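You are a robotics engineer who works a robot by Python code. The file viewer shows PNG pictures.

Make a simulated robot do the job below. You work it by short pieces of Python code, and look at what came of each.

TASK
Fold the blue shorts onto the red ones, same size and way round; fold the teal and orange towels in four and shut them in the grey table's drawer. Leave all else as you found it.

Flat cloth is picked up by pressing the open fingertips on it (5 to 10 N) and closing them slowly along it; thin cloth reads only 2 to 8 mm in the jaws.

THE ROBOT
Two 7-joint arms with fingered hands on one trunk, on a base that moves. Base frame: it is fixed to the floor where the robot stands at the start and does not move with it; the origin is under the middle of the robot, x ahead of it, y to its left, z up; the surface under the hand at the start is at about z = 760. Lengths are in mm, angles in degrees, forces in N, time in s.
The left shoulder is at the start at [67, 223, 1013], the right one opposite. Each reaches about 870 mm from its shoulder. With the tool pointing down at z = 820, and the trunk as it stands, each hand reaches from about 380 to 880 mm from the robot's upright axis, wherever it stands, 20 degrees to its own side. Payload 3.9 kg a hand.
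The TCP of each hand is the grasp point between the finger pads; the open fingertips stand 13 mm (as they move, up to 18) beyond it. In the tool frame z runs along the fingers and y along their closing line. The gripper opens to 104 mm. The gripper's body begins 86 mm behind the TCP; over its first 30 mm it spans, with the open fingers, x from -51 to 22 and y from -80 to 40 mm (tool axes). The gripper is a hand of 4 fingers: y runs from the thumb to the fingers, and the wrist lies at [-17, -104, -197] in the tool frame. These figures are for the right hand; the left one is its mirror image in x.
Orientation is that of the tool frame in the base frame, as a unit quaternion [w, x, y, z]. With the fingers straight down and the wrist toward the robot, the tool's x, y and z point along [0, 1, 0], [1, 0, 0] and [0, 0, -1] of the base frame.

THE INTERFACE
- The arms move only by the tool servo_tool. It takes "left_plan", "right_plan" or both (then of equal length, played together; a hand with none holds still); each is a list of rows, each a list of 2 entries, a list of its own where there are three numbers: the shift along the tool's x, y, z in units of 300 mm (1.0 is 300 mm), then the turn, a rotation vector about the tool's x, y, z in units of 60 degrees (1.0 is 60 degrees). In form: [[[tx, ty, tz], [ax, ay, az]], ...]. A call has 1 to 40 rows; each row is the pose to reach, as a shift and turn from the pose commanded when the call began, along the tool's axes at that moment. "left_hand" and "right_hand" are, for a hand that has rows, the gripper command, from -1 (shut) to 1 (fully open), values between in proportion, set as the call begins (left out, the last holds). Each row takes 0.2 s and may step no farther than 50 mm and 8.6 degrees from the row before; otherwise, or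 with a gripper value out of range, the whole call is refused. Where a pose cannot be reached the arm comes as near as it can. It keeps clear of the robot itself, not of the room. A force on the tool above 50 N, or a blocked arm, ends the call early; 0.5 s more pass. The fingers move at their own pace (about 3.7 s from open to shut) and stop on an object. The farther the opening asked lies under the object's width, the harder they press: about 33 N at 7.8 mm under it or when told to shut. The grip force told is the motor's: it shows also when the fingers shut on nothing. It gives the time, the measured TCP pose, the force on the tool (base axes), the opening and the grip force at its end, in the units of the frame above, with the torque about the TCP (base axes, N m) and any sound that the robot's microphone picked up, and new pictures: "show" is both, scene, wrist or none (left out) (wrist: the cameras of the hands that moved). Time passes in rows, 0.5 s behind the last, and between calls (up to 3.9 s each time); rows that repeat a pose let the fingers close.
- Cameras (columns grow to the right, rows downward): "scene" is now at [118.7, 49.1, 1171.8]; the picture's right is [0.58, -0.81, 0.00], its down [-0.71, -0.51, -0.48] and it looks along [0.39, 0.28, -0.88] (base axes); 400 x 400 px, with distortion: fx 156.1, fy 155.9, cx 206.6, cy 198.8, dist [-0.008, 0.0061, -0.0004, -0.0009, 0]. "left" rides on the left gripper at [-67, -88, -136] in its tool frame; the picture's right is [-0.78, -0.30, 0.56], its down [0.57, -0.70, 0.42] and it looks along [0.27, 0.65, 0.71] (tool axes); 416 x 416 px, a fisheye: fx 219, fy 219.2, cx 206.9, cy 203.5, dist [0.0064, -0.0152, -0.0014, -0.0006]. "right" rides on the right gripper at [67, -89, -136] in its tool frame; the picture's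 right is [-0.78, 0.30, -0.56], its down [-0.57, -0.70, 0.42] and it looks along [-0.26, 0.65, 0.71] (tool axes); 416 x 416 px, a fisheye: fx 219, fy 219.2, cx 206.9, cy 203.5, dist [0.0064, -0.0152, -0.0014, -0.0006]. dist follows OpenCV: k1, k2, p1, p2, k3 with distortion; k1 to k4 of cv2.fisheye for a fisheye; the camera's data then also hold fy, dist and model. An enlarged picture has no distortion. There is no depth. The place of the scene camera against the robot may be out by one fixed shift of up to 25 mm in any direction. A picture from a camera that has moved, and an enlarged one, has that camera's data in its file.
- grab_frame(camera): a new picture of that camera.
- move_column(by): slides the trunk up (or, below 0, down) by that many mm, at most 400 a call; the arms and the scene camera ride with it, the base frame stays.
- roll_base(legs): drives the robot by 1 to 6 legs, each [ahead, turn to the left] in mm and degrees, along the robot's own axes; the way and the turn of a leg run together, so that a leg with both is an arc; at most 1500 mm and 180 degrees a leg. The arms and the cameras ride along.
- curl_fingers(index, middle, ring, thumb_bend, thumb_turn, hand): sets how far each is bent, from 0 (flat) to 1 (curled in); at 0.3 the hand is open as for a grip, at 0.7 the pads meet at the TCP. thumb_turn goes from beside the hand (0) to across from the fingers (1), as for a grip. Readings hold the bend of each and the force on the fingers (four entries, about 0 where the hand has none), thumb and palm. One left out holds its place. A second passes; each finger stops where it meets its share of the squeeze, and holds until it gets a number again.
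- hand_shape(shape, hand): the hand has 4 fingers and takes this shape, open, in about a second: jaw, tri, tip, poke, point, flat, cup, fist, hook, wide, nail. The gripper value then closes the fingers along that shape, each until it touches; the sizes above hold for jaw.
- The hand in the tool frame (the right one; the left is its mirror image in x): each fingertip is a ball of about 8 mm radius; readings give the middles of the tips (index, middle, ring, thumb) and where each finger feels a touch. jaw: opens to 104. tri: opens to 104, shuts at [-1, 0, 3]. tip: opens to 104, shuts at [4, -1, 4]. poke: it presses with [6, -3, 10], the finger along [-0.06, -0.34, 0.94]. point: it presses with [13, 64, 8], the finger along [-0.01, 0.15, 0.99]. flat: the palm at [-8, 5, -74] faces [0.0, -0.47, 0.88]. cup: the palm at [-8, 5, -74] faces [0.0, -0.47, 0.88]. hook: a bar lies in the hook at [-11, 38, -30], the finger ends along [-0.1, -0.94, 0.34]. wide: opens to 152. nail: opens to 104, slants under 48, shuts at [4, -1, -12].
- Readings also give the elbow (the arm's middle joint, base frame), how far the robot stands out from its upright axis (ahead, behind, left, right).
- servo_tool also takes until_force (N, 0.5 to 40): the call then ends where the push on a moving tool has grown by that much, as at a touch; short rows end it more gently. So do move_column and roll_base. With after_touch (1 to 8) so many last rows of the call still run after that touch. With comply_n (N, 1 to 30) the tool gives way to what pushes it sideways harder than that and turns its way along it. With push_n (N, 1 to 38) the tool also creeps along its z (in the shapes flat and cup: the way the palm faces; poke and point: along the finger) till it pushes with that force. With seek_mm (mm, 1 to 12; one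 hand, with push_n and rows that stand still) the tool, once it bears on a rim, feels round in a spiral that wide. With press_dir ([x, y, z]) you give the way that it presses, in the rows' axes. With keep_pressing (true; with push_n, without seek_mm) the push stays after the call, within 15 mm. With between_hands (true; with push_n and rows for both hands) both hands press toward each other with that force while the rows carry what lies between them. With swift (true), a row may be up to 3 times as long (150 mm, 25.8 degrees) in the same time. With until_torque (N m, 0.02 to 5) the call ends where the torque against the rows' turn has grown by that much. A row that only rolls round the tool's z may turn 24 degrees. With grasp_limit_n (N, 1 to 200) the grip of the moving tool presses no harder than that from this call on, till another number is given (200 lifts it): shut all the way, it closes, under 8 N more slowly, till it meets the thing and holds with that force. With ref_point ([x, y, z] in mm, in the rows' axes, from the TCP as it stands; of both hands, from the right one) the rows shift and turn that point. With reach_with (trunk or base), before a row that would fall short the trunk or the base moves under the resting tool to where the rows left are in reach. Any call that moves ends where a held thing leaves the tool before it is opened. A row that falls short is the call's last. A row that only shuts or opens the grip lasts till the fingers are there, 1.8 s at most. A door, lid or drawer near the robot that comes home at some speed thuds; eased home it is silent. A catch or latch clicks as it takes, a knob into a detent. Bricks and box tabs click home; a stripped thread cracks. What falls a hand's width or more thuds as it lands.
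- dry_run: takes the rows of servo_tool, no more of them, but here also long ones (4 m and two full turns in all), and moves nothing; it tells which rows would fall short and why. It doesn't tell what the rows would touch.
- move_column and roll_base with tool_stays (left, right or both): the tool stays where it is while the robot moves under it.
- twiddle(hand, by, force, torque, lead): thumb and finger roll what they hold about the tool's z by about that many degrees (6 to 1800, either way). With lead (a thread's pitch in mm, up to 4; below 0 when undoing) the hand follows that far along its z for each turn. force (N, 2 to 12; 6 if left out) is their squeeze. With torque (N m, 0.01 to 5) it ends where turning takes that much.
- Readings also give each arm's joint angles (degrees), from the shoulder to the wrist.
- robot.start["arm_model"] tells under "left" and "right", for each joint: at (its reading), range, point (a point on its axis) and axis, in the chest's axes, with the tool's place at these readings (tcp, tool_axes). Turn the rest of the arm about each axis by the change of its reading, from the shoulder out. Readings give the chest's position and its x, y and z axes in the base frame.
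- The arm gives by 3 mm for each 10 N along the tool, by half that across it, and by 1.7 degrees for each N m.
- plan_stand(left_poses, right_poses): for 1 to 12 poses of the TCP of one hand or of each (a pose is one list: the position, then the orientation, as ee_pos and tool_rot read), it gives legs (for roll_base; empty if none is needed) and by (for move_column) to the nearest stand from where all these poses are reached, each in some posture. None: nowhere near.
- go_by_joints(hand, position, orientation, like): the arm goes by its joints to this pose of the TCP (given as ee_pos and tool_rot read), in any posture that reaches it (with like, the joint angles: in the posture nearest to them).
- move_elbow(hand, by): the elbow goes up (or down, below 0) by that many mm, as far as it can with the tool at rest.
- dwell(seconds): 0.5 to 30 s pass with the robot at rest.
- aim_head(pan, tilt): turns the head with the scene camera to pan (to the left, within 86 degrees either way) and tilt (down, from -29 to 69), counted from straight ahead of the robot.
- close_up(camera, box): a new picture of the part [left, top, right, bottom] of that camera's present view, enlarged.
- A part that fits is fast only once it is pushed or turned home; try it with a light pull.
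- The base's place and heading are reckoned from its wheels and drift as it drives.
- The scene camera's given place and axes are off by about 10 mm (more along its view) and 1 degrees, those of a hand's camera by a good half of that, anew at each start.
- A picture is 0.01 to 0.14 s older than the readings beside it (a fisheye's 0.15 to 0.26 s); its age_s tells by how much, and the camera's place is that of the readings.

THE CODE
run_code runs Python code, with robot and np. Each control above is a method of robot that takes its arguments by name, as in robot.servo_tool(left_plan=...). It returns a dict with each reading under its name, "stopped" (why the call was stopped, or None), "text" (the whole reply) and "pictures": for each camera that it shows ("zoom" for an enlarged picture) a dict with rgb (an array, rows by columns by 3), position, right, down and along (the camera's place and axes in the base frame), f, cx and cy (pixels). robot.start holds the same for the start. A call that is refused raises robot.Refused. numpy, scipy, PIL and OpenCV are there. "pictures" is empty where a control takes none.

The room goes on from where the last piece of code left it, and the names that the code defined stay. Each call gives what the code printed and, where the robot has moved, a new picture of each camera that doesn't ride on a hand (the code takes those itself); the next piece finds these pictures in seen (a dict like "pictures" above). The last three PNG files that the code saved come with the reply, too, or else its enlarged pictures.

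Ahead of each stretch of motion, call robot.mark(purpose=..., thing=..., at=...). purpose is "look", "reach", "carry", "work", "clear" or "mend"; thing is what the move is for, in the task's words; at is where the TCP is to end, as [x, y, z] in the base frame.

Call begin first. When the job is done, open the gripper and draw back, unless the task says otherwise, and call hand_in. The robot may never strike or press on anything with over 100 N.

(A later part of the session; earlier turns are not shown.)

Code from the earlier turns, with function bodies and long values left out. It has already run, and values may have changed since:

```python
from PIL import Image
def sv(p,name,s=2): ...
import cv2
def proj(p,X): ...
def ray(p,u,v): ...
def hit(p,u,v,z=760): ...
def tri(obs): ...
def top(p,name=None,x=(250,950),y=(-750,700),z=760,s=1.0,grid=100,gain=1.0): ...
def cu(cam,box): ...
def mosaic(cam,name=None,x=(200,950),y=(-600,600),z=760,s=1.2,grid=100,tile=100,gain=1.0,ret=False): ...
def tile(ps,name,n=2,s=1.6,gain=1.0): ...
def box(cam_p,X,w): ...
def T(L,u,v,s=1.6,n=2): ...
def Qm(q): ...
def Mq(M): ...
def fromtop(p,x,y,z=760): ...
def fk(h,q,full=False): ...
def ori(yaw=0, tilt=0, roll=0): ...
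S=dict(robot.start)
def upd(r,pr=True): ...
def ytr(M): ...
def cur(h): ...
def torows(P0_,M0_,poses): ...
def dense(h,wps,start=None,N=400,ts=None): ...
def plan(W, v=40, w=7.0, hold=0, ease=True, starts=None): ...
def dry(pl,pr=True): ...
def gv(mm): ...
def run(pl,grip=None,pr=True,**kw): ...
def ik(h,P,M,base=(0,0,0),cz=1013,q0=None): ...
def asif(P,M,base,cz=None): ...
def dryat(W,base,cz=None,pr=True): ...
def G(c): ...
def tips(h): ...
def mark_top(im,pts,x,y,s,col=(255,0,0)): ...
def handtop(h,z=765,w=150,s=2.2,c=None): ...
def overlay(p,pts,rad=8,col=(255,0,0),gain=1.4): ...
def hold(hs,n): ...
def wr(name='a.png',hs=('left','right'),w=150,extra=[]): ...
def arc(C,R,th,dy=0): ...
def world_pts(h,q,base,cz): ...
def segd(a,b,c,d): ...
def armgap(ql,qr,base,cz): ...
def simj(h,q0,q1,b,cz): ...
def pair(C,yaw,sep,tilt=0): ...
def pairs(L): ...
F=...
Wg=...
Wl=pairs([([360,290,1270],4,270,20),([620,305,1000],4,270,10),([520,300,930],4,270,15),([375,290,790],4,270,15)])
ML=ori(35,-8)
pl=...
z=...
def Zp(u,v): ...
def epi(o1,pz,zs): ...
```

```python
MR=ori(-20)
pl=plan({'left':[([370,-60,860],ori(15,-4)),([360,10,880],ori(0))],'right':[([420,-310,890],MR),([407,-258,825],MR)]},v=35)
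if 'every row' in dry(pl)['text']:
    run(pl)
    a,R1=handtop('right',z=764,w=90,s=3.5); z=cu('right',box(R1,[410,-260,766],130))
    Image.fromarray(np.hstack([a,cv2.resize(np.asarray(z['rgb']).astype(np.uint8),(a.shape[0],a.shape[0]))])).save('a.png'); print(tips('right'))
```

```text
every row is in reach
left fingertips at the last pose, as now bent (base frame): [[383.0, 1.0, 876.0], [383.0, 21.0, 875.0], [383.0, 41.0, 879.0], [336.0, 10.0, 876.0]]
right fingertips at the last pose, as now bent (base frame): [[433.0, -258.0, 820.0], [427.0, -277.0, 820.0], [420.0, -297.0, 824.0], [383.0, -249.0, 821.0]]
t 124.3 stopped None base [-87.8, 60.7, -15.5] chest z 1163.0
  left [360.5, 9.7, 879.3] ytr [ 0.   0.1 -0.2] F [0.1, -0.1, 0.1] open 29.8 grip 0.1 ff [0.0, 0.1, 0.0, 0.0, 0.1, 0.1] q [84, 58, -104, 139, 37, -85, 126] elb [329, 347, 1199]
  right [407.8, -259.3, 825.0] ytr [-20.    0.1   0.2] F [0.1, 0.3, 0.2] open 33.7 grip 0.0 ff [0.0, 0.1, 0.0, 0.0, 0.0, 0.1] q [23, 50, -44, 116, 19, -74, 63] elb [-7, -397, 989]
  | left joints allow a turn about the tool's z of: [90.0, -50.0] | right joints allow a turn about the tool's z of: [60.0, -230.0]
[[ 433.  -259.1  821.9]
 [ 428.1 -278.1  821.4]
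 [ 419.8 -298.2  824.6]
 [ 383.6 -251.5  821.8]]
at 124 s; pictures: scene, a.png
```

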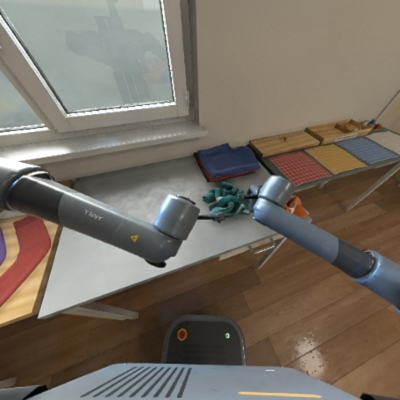

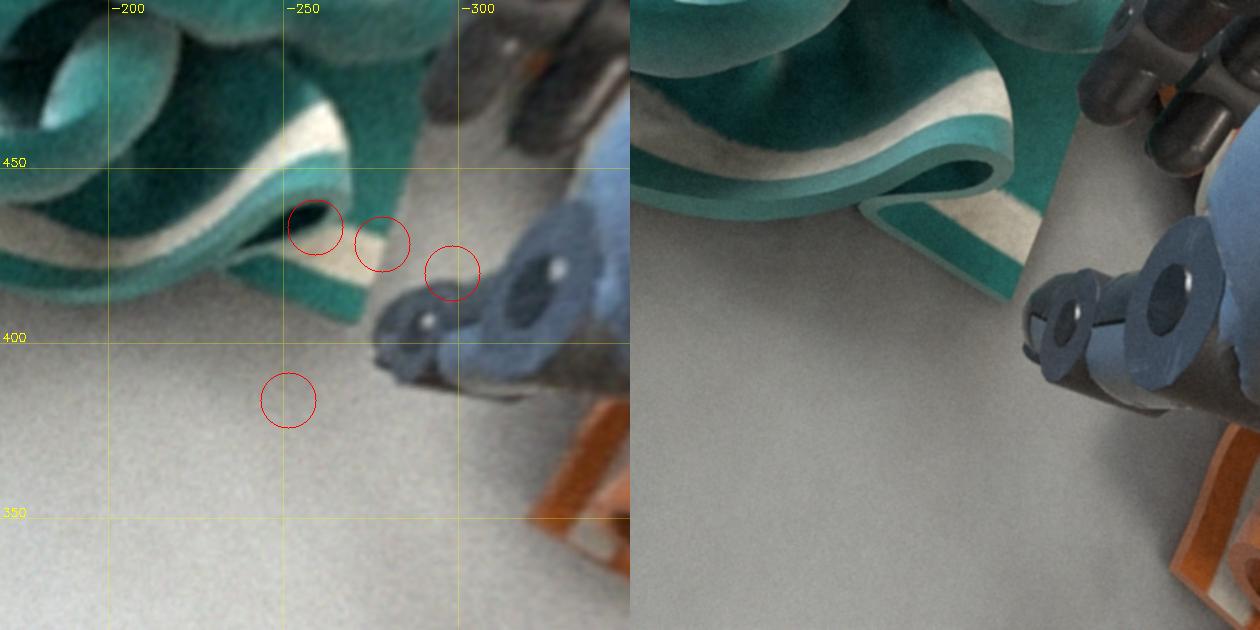

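```python
MR=ori(-16)
run(plan({'right':[([421,-275,800],MR),([422,-275,785],MR),([425,-266,781],MR)]},v=14),pr=False)
run(hold(['right'],5),push_n=7)
r=run(hold(['right'],8),grip={'right':-1},push_n=7,grasp_limit_n=20)
pL=G('left'); wr(hs=['right'],w=130,extra=[cu('left',box(pL,cur('right')[0],70))]); print(S['right_fingertips'])
```

```text
t 127.9 stopped None base [-87.8, 60.7, -15.5] chest z 1163.4
  left [359.6, 10.0, 879.8] ytr [ 0.   0.2 -0.3] F [-0.1, 0.0, -0.3] open 29.8 grip 0.0 ff [0.0, 0.0, 0.1, 0.1, 0.1, 0.0] q [84, 58, -104, 140, 37, -85, 126] elb [329, 347, 1199]
  right [424.7, -265.0, 778.0] ytr [-16.3   0.5   0.2] F [-0.8, -0.7, 8.2] open 33.0 grip 0.1 ff [0.1, 0.0, 0.1, 0.1, 0.0, 0.0] q [23, 47, -46, 107, 17, -65, 59] elb [-4, -387, 978]
  | right joints allow a turn about the tool's z of: [110.0, -210.0]
t 131.3 stopped None base [-87.8, 60.7, -15.4] chest z 1163.3
  left [359.9, 10.1, 879.8] ytr [ 0.   0.2 -0.3] F [0.0, 0.0, 0.2] open 29.8 grip 0.1 ff [0.1, 0.0, 0.0, 0.0, 0.0, 0.1] q [84, 58, -104, 140, 37, -85, 126] elb [329, 348, 1199]
  right [425.2, -264.8, 779.1] ytr [-16.3   0.2   0.3] F [1.4, 0.5, 7.0] open 0.0 grip 20.3 ff [0.0, 0.0, 0.1, 0.0, 0.1, 0.1] q [23, 47, -46, 107, 17, -65, 59] elb [-3, -387, 979]
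  | right joints allow a turn about the tool's z of: [110.0, -210.0]
[[6.6, 6.8, 5.1], [-10.5, -2.2, 1.7], [-28.4, 1.7, -0.1], [-1.0, -7.9, 2.9]]
at 131 s; pictures: scene, a.png
```

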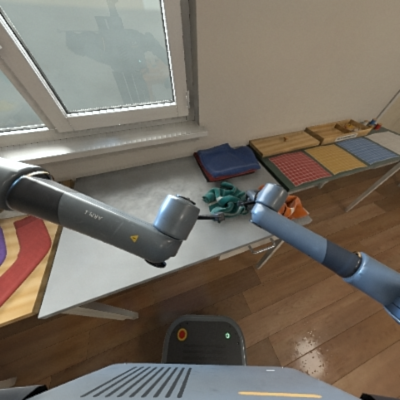

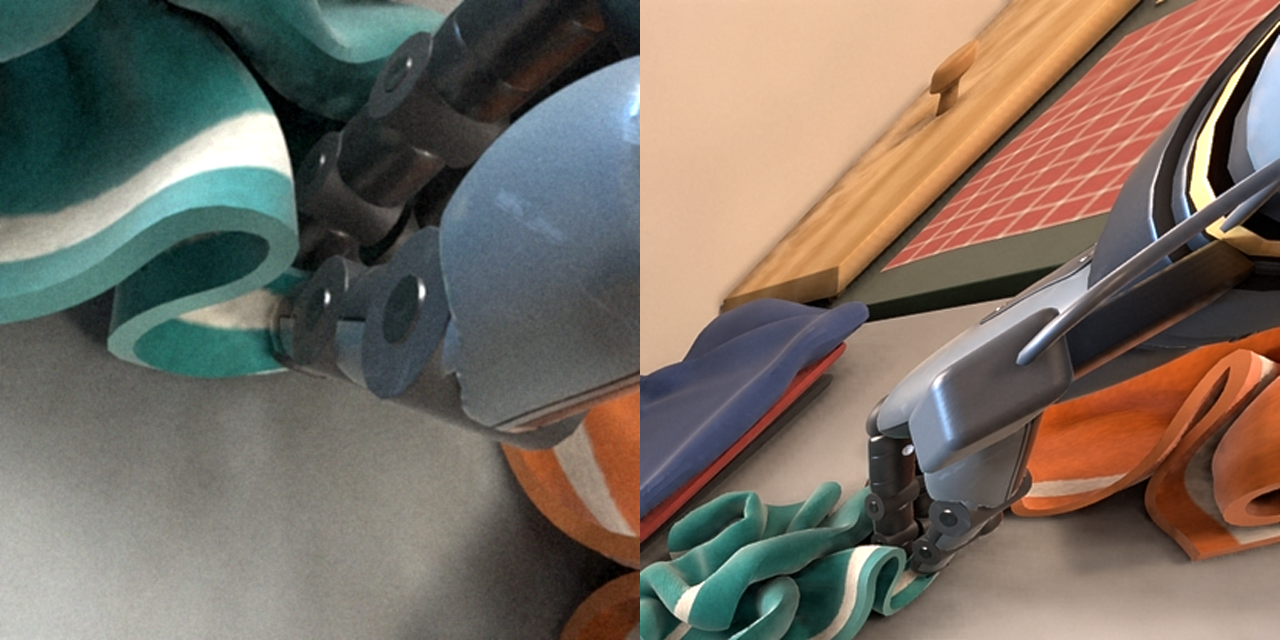

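```python
robot.mark(purpose='work',thing='spread the teal towel',at=[340,-320,870])
pl=plan({'right':[([418,-268,805],MR),([385,-290,850],MR)]},v=18)
if 'every row' in dry(pl)['text']:
    run(pl)
    pL=G('left'); wr(hs=['right'],w=200,extra=[cu('left',box(pL,[420,-190,790],170))]); print(S['right_fingertips'])
```

```text
every row is in reach
right fingertips at the last pose, as now bent (base frame): [[392.0, -285.0, 842.0], [380.0, -300.0, 845.0], [378.0, -318.0, 847.0], [376.0, -289.0, 844.0]]
t 133.0 stopped None base [-87.8, 60.7, -15.5] chest z 1163.3
  left [360.1, 9.6, 879.6] ytr [ 0.   0.1 -0.2] F [0.1, -0.2, -0.3] open 29.8 grip 0.1 ff [0.0, 0.1, 0.1, 0.1, 0.0, 0.1] q [84, 58, -104, 140, 37, -85, 126] elb [329, 348, 1199]
  right [384.1, -289.5, 846.6] ytr [-15.7  -0.2  -0.3] F [0.1, 0.2, 0.1] open 0.0 grip 20.0 ff [0.1, 0.0, 0.1, 0.0, 0.0, 0.0] q [19, 57, -38, 122, 26, -72, 56] elb [-38, -418, 1010]
  | right joints allow a turn about the tool's z of: [60.0, -230.0]
[[6.6, 6.8, 5.1], [-10.5, -2.2, 1.7], [-28.4, 1.7, -0.1], [-0.7, -7.2, 3.4]]
at 133 s; pictures: scene, a.png
```

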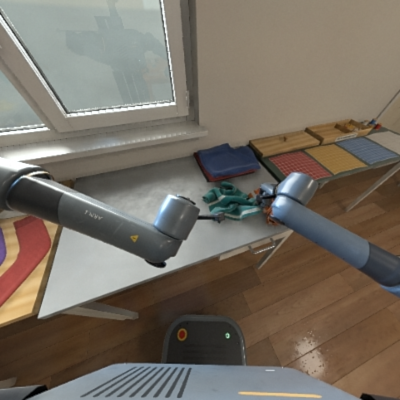

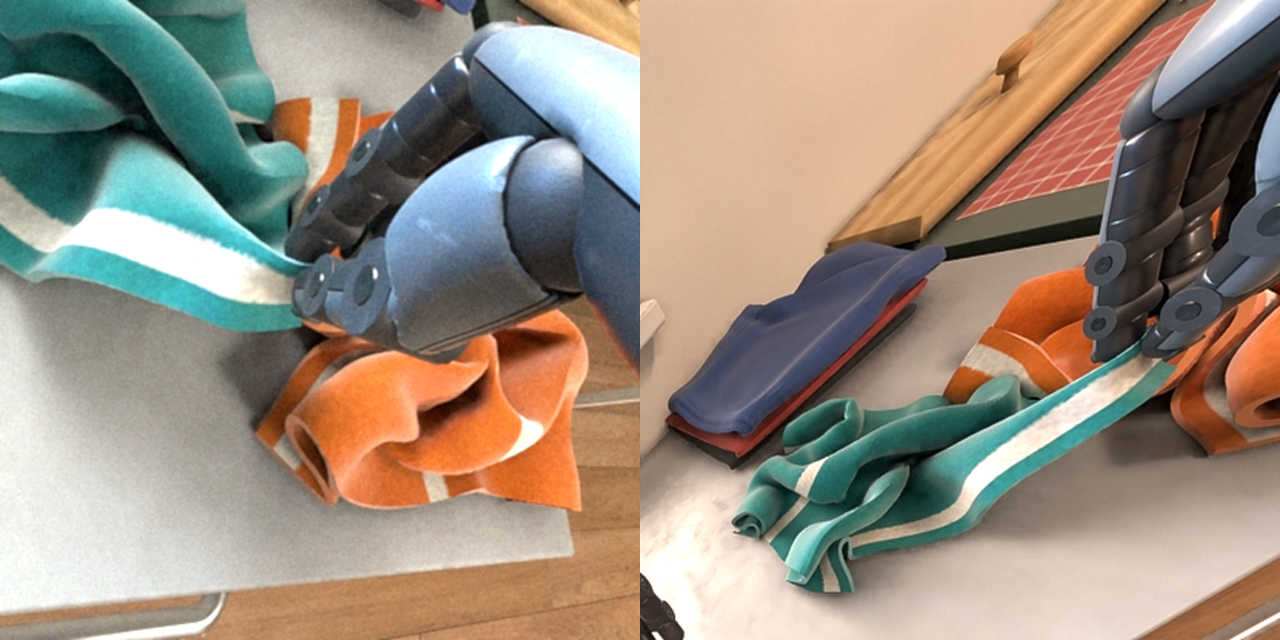

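```python
pl=plan({'right':[([300,-325,860],MR)]},v=22)
if 'every row' in dry(pl)['text']:
    run(pl)
    pL=G('left'); ps=G('scene'); pR=G('right')
    F=[cu('left',box(pL,[400,-150,780],140)),cu('scene',box(ps,[420,-170,780],70)),cu('right',box(pR,[400,-150,780],140))]
    tile(F,'a.png',gain=1.3)
```

```text
every row is in reach
right fingertips at the last pose, as now bent (base frame): [[308.0, -320.0, 855.0], [295.0, -336.0, 858.0], [293.0, -354.0, 860.0], [293.0, -325.0, 857.0]]
t 134.9 stopped None base [-87.8, 60.7, -15.5] chest z 1164.5
  left [360.2, 9.7, 879.6] ytr [ 0.   0.1 -0.2] F [0.3, 0.2, 0.2] open 29.8 grip 0.0 ff [0.1, 0.1, 0.0, 0.0, 0.0, 0.0] q [84, 58, -104, 139, 36, -85, 126] elb [329, 347, 1200]
  right [300.1, -325.4, 861.1] ytr [-16.1  -0.1  -0.3] F [0.0, 0.3, 0.0] open 0.0 grip 20.3 ff [0.1, 0.1, 0.0, 0.1, 0.0, 0.0] q [-2, 72, -24, 136, 28, -65, 59] elb [-130, -440, 1063]
  | right joints allow a turn about the tool's z of: [60.0, -230.0]
at 135 s; pictures: scene, a.png
```

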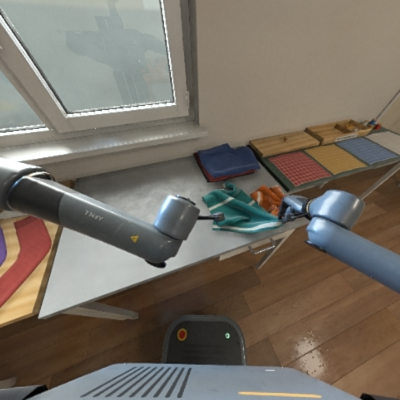

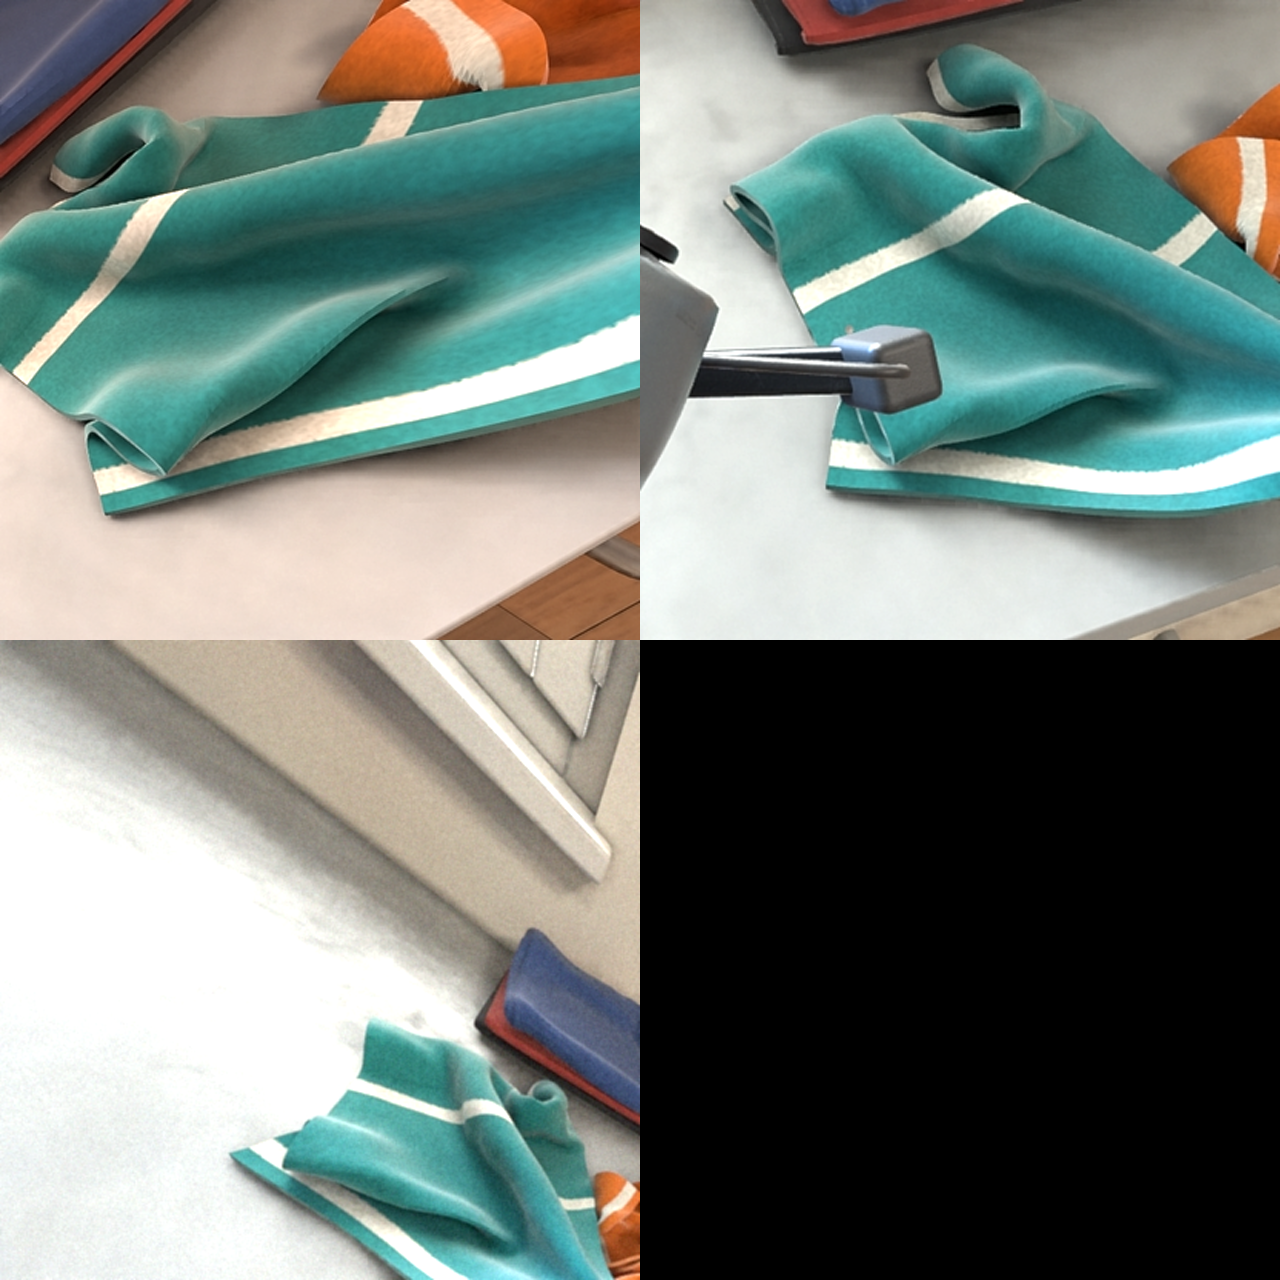

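```python
a=top(F[0],None,(290,470),(-200,-20),764,3.5,50,1.2); b=top(F[1],None,(290,470),(-200,-20),764,3.5,50,1.2)
Image.fromarray(np.hstack([a,b])).save('a.png')
print('B',hit(*T(F,106,514),763),hit(*T(F,828,487),763),hit(*T(F,230,1155),763))
print('nose',tri([T(F,167,474),T(F,893,463),T(F,284,1167)]),tri([T(F,167,474),T(F,284,1167)]))
print('back crease',tri([T(F,85,425),T(F,305,1123)]))
print('mid stripe',hit(*T(F,22,378),763),hit(*T(F,348,1085),763))
```

```text
B [380.9 -84.5 763. ] [359.2 -85.9 763. ] [383.6 -78.2 763. ]
nose (array([ 366.2, -113.1,  785.2]), [6.086138448200287, 13.165054718524713, 7.401396276794784]) (array([ 373.3, -111.8,  786.1]), [1.0763738142437438, 1.0763738142436878])
back crease (array([ 413.3, -101. ,  785.4]), [1.8788973347264104, 1.8788973347264324])
mid stripe [481.9 -98.8 763. ] [482.2 -84.2 763. ]
at 135 s; pictures: a.png
```

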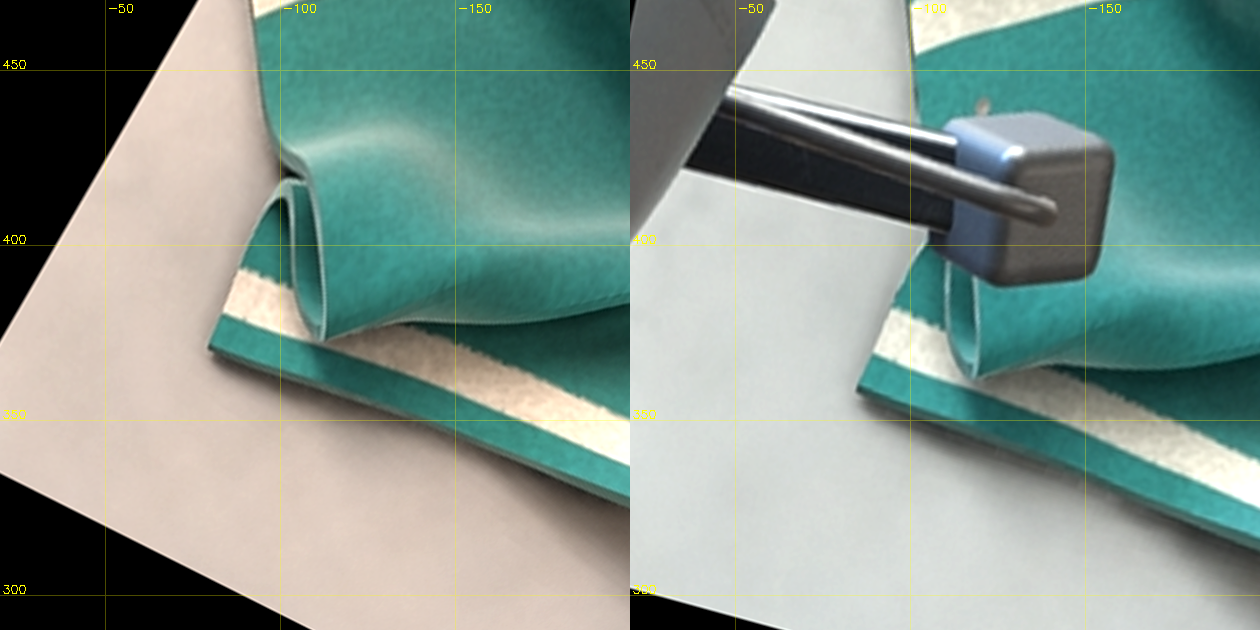

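```python
def T(L,u,v,s=1.6,n=2):
    w=400*s; i=int(u//w)+n*int(v//w); k=L[i]['rgb'].shape[1]/w; return (L[i],((u%w)+0.5)*k-0.5,((v%w)+0.5)*k-0.5)
print('B',hit(*T(F,106,514),763),hit(*T(F,230,1155),763),'nose',tri([T(F,167,474),T(F,284,1167)]))
ML=ori(-20,-8)
idx=ML@np.array(S['left_fingertips'][0]); print(idx)
def at_idx(x,y,z): return np.array([x,y,z])-idx
pl=plan({'left':[(at_idx(384,-60,830),ML),(at_idx(384,-76,785),ML),(at_idx(382,-89,776),ML)],
         'right':[([300,-318,858],MR),([300,-312,856],MR),([300,-310,855],MR)]},v=22)
if 'every row' in dry(pl)['text']:
    run(pl,pr=False)
    run(hold(['left'],5),push_n=4)
    wr(hs=['left'],w=130)
```

```text
B [371.1 -79.9 763. ] [372.7 -88.3 763. ] nose (array([ 372.7, -112.5,  768.5]), [2.072474240536563, 2.072474240536571])
[ 18.1 -16.7  -6.6]
every row is in reach
left fingertips at the last pose, as now bent (base frame): [[382.0, -88.0, 775.0], [388.0, -70.0, 775.0], [396.0, -51.0, 779.0], [341.0, -64.0, 783.0]]
right fingertips at the last pose, as now bent (base frame): [[308.0, -305.0, 849.0], [295.0, -320.0, 852.0], [293.0, -338.0, 854.0], [293.0, -309.0, 851.0]]
t 138.3 stopped None base [-87.8, 60.7, -15.5] chest z 1164.1
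  left [363.9, -72.8, 780.4] ytr [-19.7  -7.7   0.1] F [1.1, 0.8, 3.9] open 30.0 grip 0.1 ff [0.0, 0.0, 0.0, 0.1, 0.0, 0.1] q [78, 41, -107, 117, 35, -65, 109] elb [343, 279, 1146]
  right [299.3, -310.3, 854.0] ytr [-16.1  -0.2   0.1] F [-0.3, 0.1, 0.4] open 0.0 grip 20.4 ff [0.0, 0.0, 0.0, 0.1, 0.0, 0.1] q [-1, 70, -27, 136, 26, -66, 60] elb [-126, -438, 1055]
  | left joints allow a turn about the tool's z of: [250.0, -90.0]
at 138 s; pictures: scene, a.png
```

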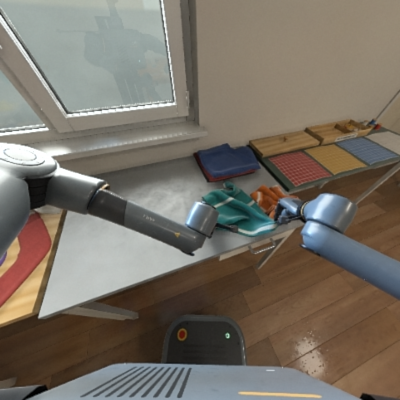

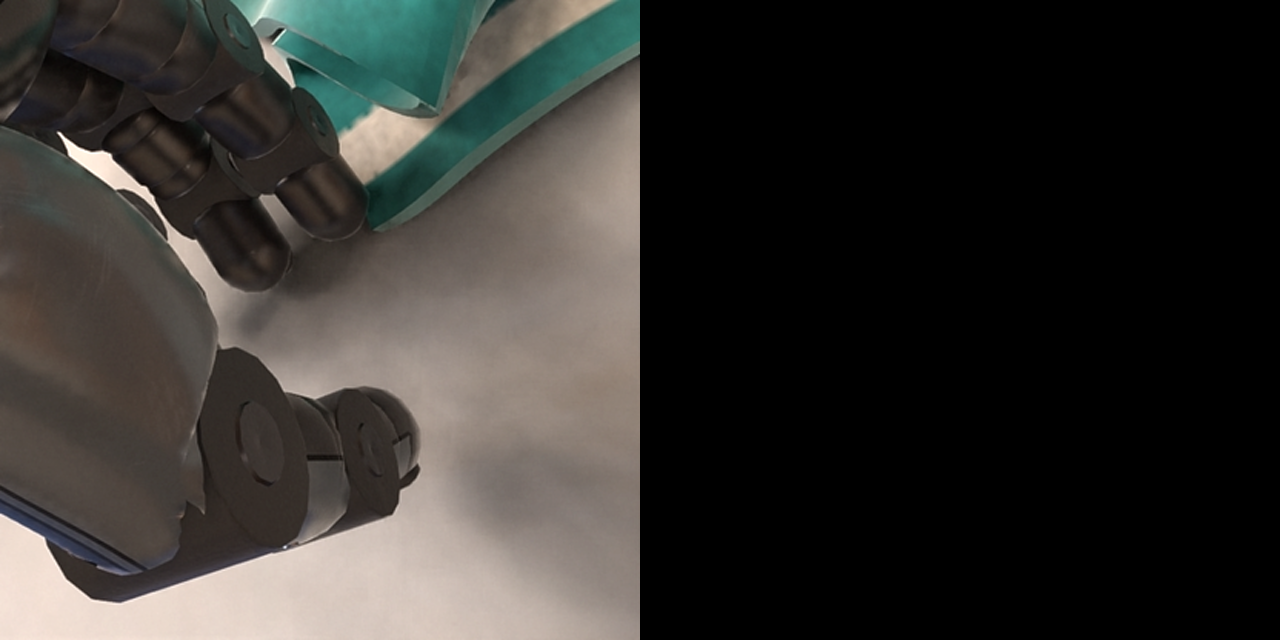

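```python
P,_=cur('left'); lat=np.array([-0.34,-0.94,0]); fw=np.array([0.94,-0.34,0])
run(plan({'left':[(P+[0,0,10]+fw*2,ML),(P+[0,0,10]+lat*12+fw*5,ML),(P+[0,0,3]+lat*14+fw*5,ML)]},v=8),pr=False)
run(hold(['left'],5),push_n=4)
o=wr(hs=['left'],w=130)
P,_=cur('left')
run({'left':[(P+np.array([-72,18,0])*s-[0,0,1],ML) for s in (0.06,0.16,0.3,0.45,0.6,0.75,0.88,0.96,1)]},push_n=4)
pL=G('left'); ps=G('scene')
tile(o+[cu('left',box(pL,cur('left')[0]+[40,-30,0],200)),cu('scene',box(ps,[400,-170,780],90))],'a.png',gain=1.3)
```

```text
t 141.3 stopped None base [-87.8, 60.7, -15.5] chest z 1164.1
  left [363.5, -87.1, 782.3] ytr [-20.2  -8.   -0. ] F [1.4, 1.1, 5.0] open 29.4 grip 0.0 ff [0.1, 0.0, 0.1, 0.0, 0.0, 0.0] q [79, 39, -106, 115, 37, -65, 108] elb [344, 268, 1143]
  right [299.3, -310.2, 854.1] ytr [-16.1  -0.2   0.1] F [-0.2, 0.2, 0.4] open 0.0 grip 20.0 ff [0.0, 0.1, 0.0, 0.1, 0.0, 0.0] q [-1, 70, -27, 136, 26, -66, 60] elb [-126, -438, 1055]
  | left joints allow a turn about the tool's z of: [240.0, -90.0]
t 143.6 stopped None base [-87.8, 60.7, -15.4] chest z 1164.1
  left [291.7, -69.5, 781.7] ytr [-19.7  -7.8   0. ] F [1.4, 0.1, 4.4] open 29.7 grip 0.1 ff [0.0, 0.0, 0.0, 0.0, 0.0, 0.0] q [75, 39, -107, 125, 30, -75, 116] elb [341, 274, 1126]
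  right [299.4, -310.4, 854.0] ytr [-16.1  -0.2   0.1] F [-0.2, 0.1, 0.4] open 0.0 grip 19.9 ff [0.0, 0.0, 0.0, 0.0, 0.1, 0.0] q [-1, 70, -27, 136, 26, -66, 60] elb [-126, -438, 1055]
  | left joints allow a turn about the tool's z of: [220.0, -80.0]
at 144 s; pictures: scene, a.png
```

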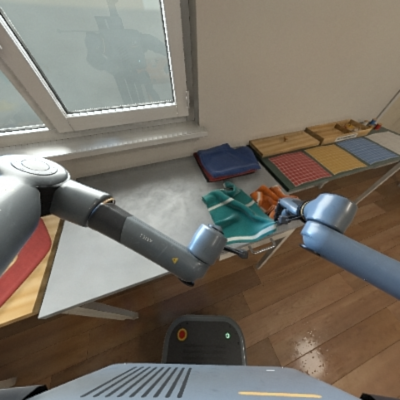

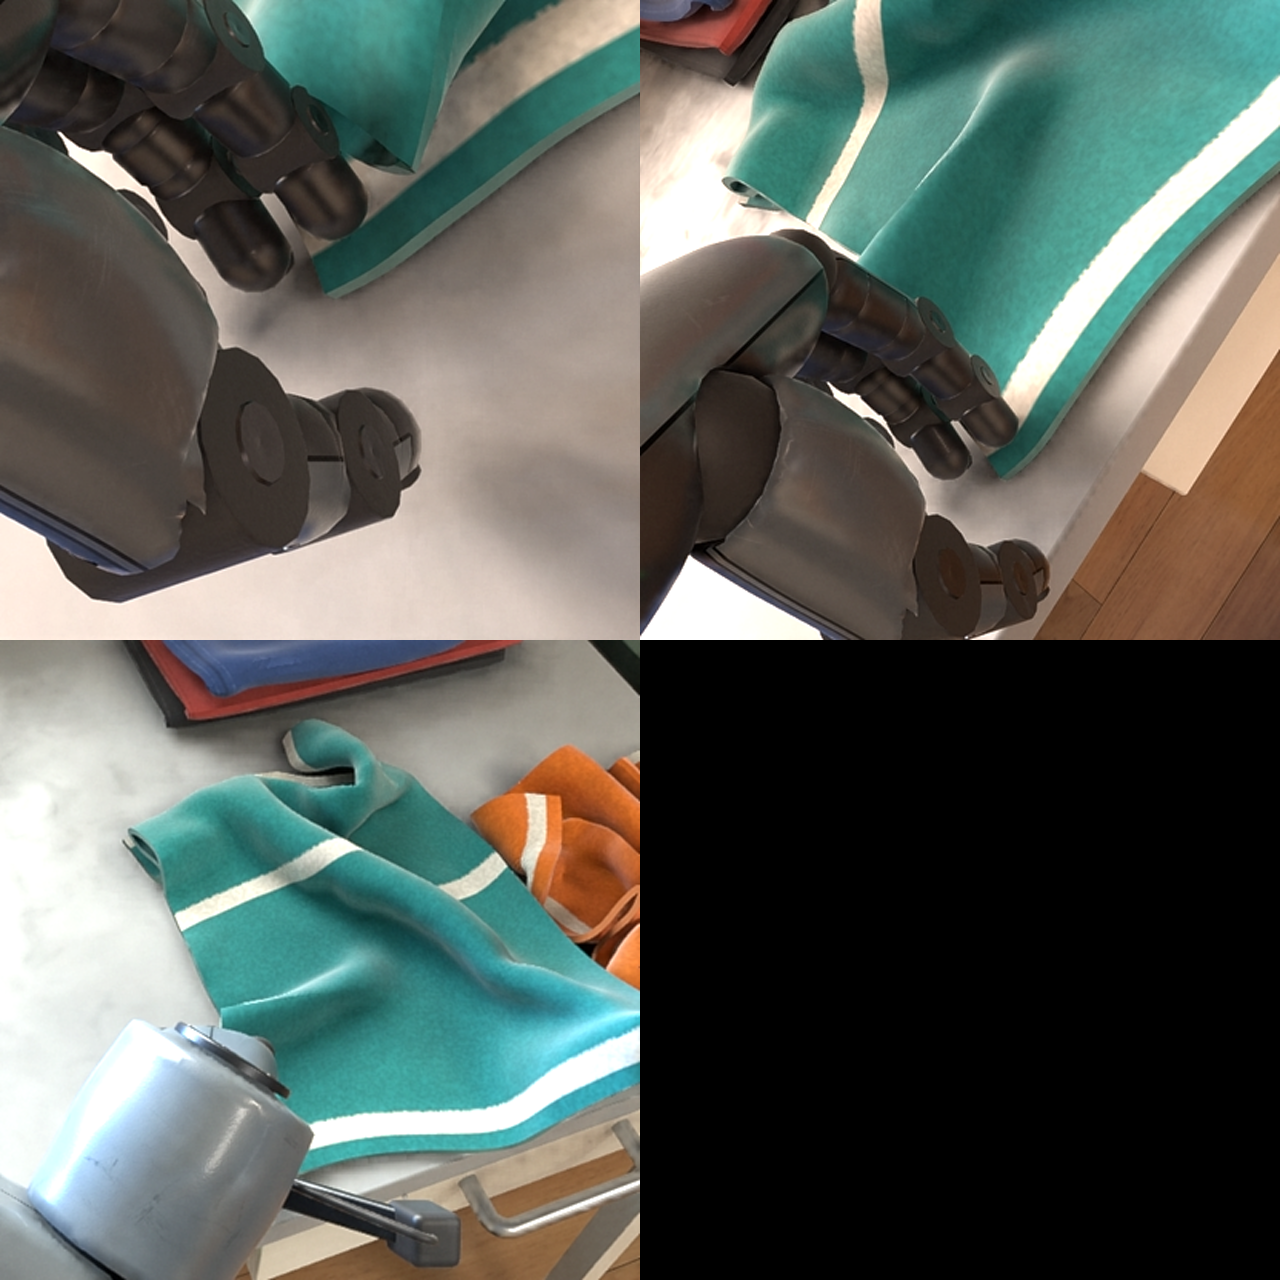

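```python
z1=cu('left',box(pL,cur('left')[0]+[40,-30,0],200)); F=[z1,z1]
Bc=hit(*T(F,1000,476),767); e1=hit(*T(F,1110,325),767); e2=hit(*T(F,860,258),767); print(Bc,e1,e2,tips('left'))
u=(e2-Bc)/np.linalg.norm(e2-Bc); v=(e1-Bc)/np.linalg.norm(e1-Bc); print(np.degrees(np.arctan2(u[1],u[0])),np.degrees(np.arctan2(v[1],v[0])))
yw=np.degrees(np.arctan2(u[1],u[0])); ML=ori(yw); lat=np.array([u[1],-u[0],0])
tg=Bc+u*19+lat*21+np.array([3,0,0]); print(tg)
P,_=cur('left')
run(plan({'left':[(P+[2,0,12],ori(-18,-6)),([tg[0]-3,tg[1]+2,794],ML),([tg[0],tg[1],784],ML)]},v=12,w=4),grip={'left':gv(34)},pr=False)
run(hold(['left'],5),push_n=7)
wr(hs=['left'],w=130)
```

```text
[298.5 -68.9 767. ] [ 300.5 -128.2  767. ] [423. -92. 767.] [[309.3 -85.4 774.3]
 [316.6 -66.7 774.3]
 [323.7 -48.5 778.6]
 [269.2 -61.2 782.7]]
-10.509033885429602 -88.06341925778162
[316.3 -93.  767. ]
t 146.8 stopped None base [-87.8, 60.7, -15.4] chest z 1163.6
  left [315.4, -92.8, 778.1] ytr [-10.7  -0.2  -0. ] F [-0.2, 1.3, 8.0] open 33.0 grip 0.0 ff [0.0, 0.0, 0.0, 0.0, 0.0, 0.1] q [74, 32, -107, 119, 27, -83, 125] elb [338, 243, 1107]
  right [299.0, -310.1, 854.2] ytr [-16.1  -0.1   0.2] F [0.0, 0.3, 0.3] open 0.0 grip 19.8 ff [0.1, 0.1, 0.1, 0.0, 0.0, 0.0] q [-1, 70, -26, 136, 26, -66, 60] elb [-126, -438, 1054]
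  | left joints allow a turn about the tool's z of: [240.0, -70.0]
at 147 s; pictures: scene, a.png
```

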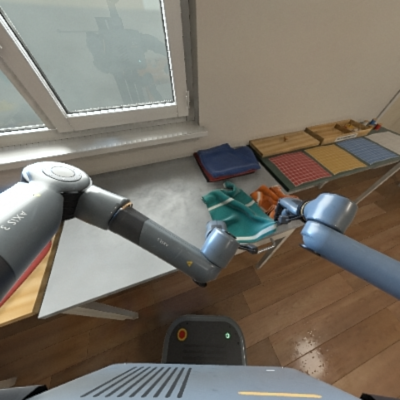

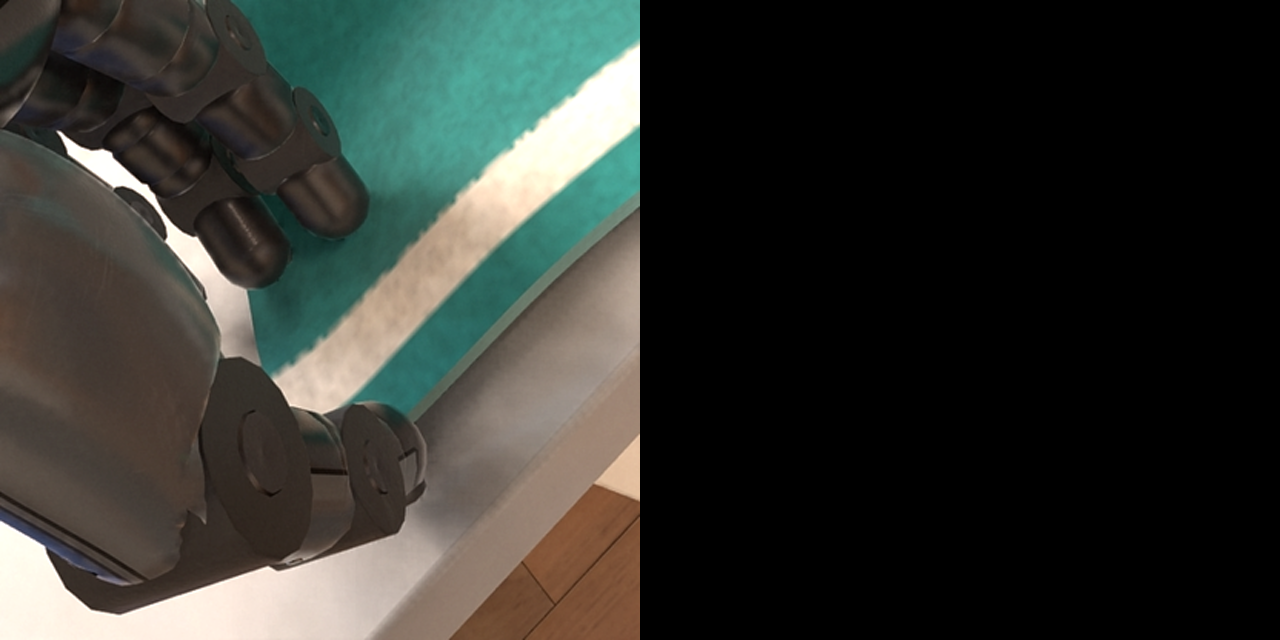

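```python
r=run(hold(['left'],8),grip={'left':-1},push_n=7,grasp_limit_n=20); print(S['left_fingertips'])
pl=plan({'left':[([320,-90,820],ML),([350,-70,900],ori(-10)),([400,-50,1000],ori(-10,5))],'right':[([305,-312,865],MR),([325,-305,915],ori(-12)),([358,-290,1000],ori(-10,5))]},v=30)
if 'every row' in dry(pl)['text']:
    run(pl)
    ps=G('scene'); wr(w=200,extra=[cu('scene',box(ps,[420,-170,880],140))])
```

```text
t 150.4 stopped None base [-87.8, 60.7, -15.5] chest z 1163.5
  left [315.7, -93.1, 778.5] ytr [-10.9  -0.5  -0. ] F [1.1, -0.6, 6.9] open 0.0 grip 20.4 ff [0.0, 0.1, 0.0, 0.1, 0.0, 0.0] q [74, 32, -106, 119, 27, -83, 125] elb [338, 244, 1108]
  right [299.2, -310.4, 854.1] ytr [-16.1  -0.2   0.3] F [0.0, 0.1, 0.3] open 0.0 grip 20.0 ff [0.0, 0.0, 0.0, 0.1, 0.1, 0.0] q [-1, 70, -26, 136, 26, -66, 60] elb [-126, -438, 1054]
  | left joints allow a turn about the tool's z of: [240.0, -70.0]
[[-7.2, 3.0, 3.8], [10.9, 4.7, 3.6], [29.0, 0.2, 0.2], [1.1, -12.4, 4.8]]
every row is in reach
left fingertips at the last pose, as now bent (base frame): [[402.0, -57.0, 993.0], [407.0, -40.0, 993.0], [405.0, -21.0, 996.0], [388.0, -47.0, 991.0]]
right fingertips at the last pose, as now bent (base frame): [[366.0, -283.0, 996.0], [355.0, -300.0, 998.0], [355.0, -318.0, 1001.0], [352.0, -289.0, 997.0]]
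t 152.9 stopped None base [-87.8, 60.7, -15.5] chest z 1165.0
  left [400.1, -49.2, 996.5] ytr [-9.9  5.   0.4] F [-0.1, 0.0, -0.1] open 0.0 grip 19.4 ff [0.0, 0.0, 0.1, 0.1, 0.1, 0.1] q [90, 57, -87, 135, 49, -86, 108] elb [330, 332, 1232]
  right [358.2, -289.8, 1000.5] ytr [-9.7  5.  -0.3] F [0.1, 0.3, 0.3] open 0.0 grip 20.2 ff [0.1, 0.1, 0.1, 0.1, 0.0, 0.0] q [21, 72, -20, 138, 46, -77, 54] elb [-55, -453, 1086]
  | left joints allow a turn about the tool's z of: [260.0, -70.0] | right joints allow a turn about the tool's z of: [100.0, -230.0]
at 154 s; pictures: scene, a.png
```

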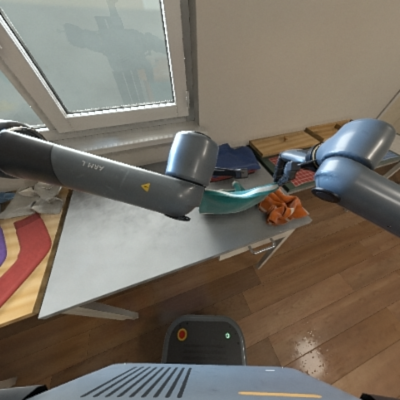

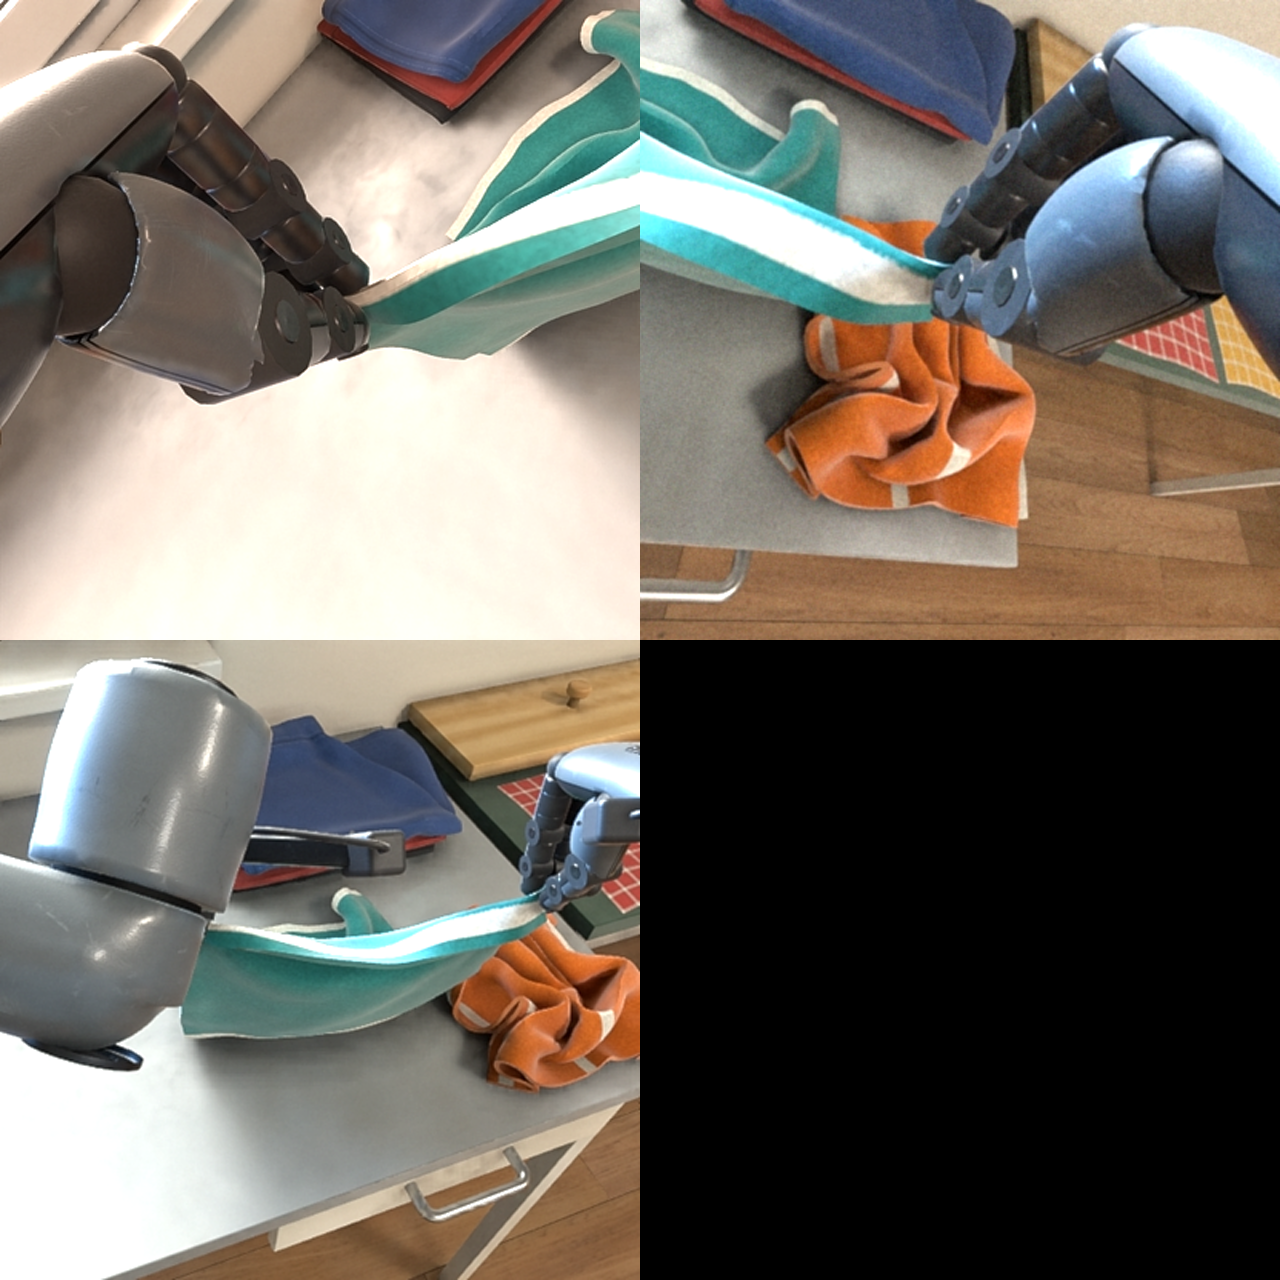

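```python
pl=plan(pairs([([410,-140,1110],-12,250,12),([430,-90,1225],-15,252,22)]),v=36)
if 'every row' in dry(pl)['text']:
    run(pl)
    robot.mark(purpose='carry',thing='teal towel to the free half of the grey table',at=[400,290,1200])
    upd(robot.roll_base(legs=[[0,34]]))
    upd(robot.aim_head(pan=0,tilt=42),False)
    ps=G('scene'); C_=(cur('left')[0]+cur('right')[0])/2
    wr(w=260,extra=[cu('scene',box(ps,C_-[0,0,170],220))])
```

```text
every row is in reach
left fingertips at the last pose, as now bent (base frame): [[465.0, 24.0, 1222.0], [472.0, 41.0, 1222.0], [470.0, 60.0, 1224.0], [453.0, 36.0, 1216.0]]
right fingertips at the last pose, as now bent (base frame): [[406.0, -207.0, 1223.0], [393.0, -222.0, 1223.0], [390.0, -240.0, 1226.0], [391.0, -211.0, 1220.0]]
t 155.8 stopped None base [-87.8, 60.7, -15.4] chest z 1163.6
  left [462.6, 32.7, 1225.4] ytr [-14.9  22.1  -0.4] F [0.0, -0.2, -0.3] open 0.0 grip 20.3 ff [0.0, 0.0, 0.0, 0.1, 0.0, 0.0] q [101, 84, -69, 137, 62, -78, 82] elb [247, 435, 1297]
  right [396.7, -211.4, 1224.8] ytr [-15.3  22.2   0.3] F [0.1, 0.6, -0.1] open 0.0 grip 20.3 ff [0.1, 0.1, 0.0, 0.0, 0.0, 0.0] q [63, 62, -28, 134, 48, -100, 66] elb [80, -428, 1162]
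  | left joints allow a turn about the tool's z of: [240.0, -100.0] | right joints allow a turn about the tool's z of: [100.0, -230.0]
t 158.6 stopped None base [-86.0, 61.7, 19.6] chest z 1163.6
  left [381.2, 350.9, 1224.5] ytr [19.8 22.1 -0.4] F [0.1, -0.4, 0.1] open 0.0 grip 19.8 ff [0.0, 0.1, 0.1, 0.0, 0.0, 0.0] q [101, 84, -69, 137, 62, -78, 82] elb [-24, 559, 1297]
  right [465.7, 112.7, 1225.4] ytr [19.4 22.   0.2] F [-0.3, 0.5, 0.0] open 0.0 grip 20.1 ff [0.1, 0.1, 0.1, 0.1, 0.1, 0.0] q [63, 62, -28, 134, 48, -100, 66] elb [329, -245, 1162]
at 161 s; pictures: scene, a.png
```

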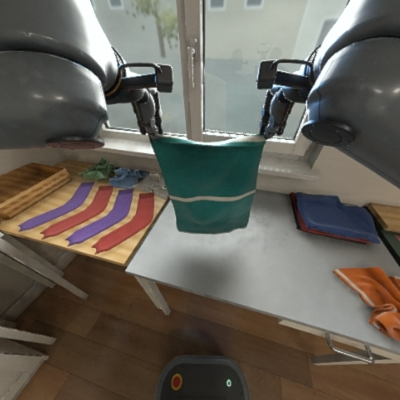

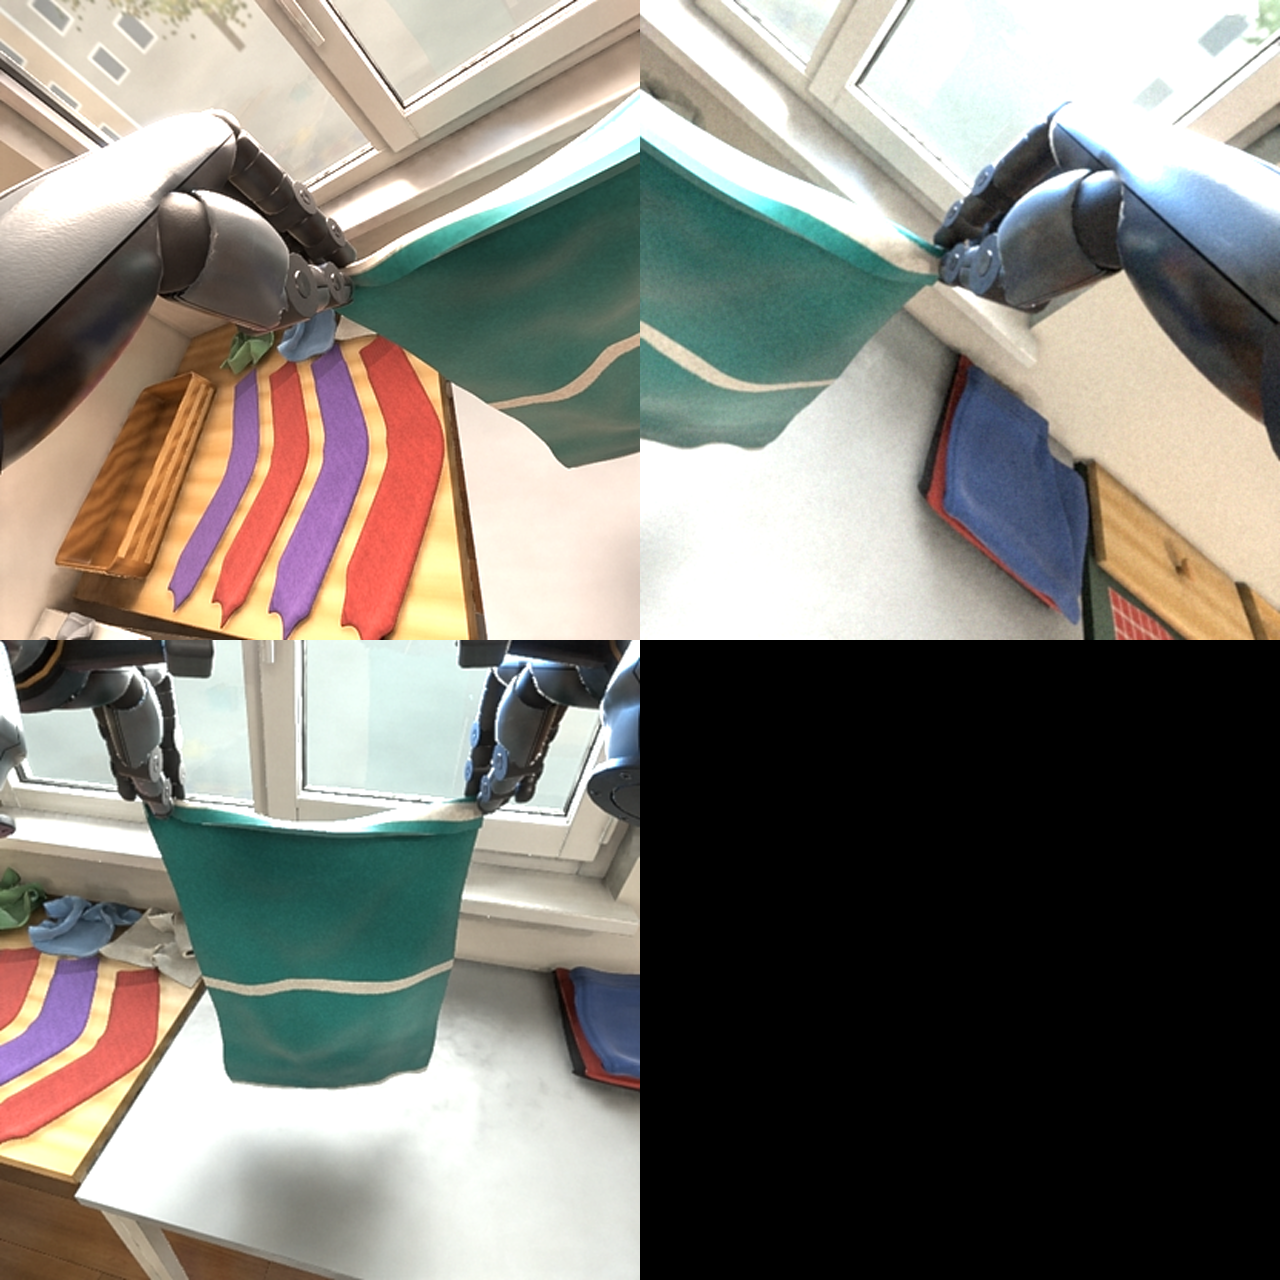

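```python
pL=G('left'); pR=G('right')
F=[cu('scene',box(ps,C_-[0,0,390],75)),cu('left',box(pL,C_-[0,0,390],130)),cu('right',box(pR,C_-[0,0,390],130)),cu('scene',box(ps,C_-[0,0,220],120))]
tile(F,'a.png',gain=1.2)
```

```text
at 161 s; pictures: a.png
```

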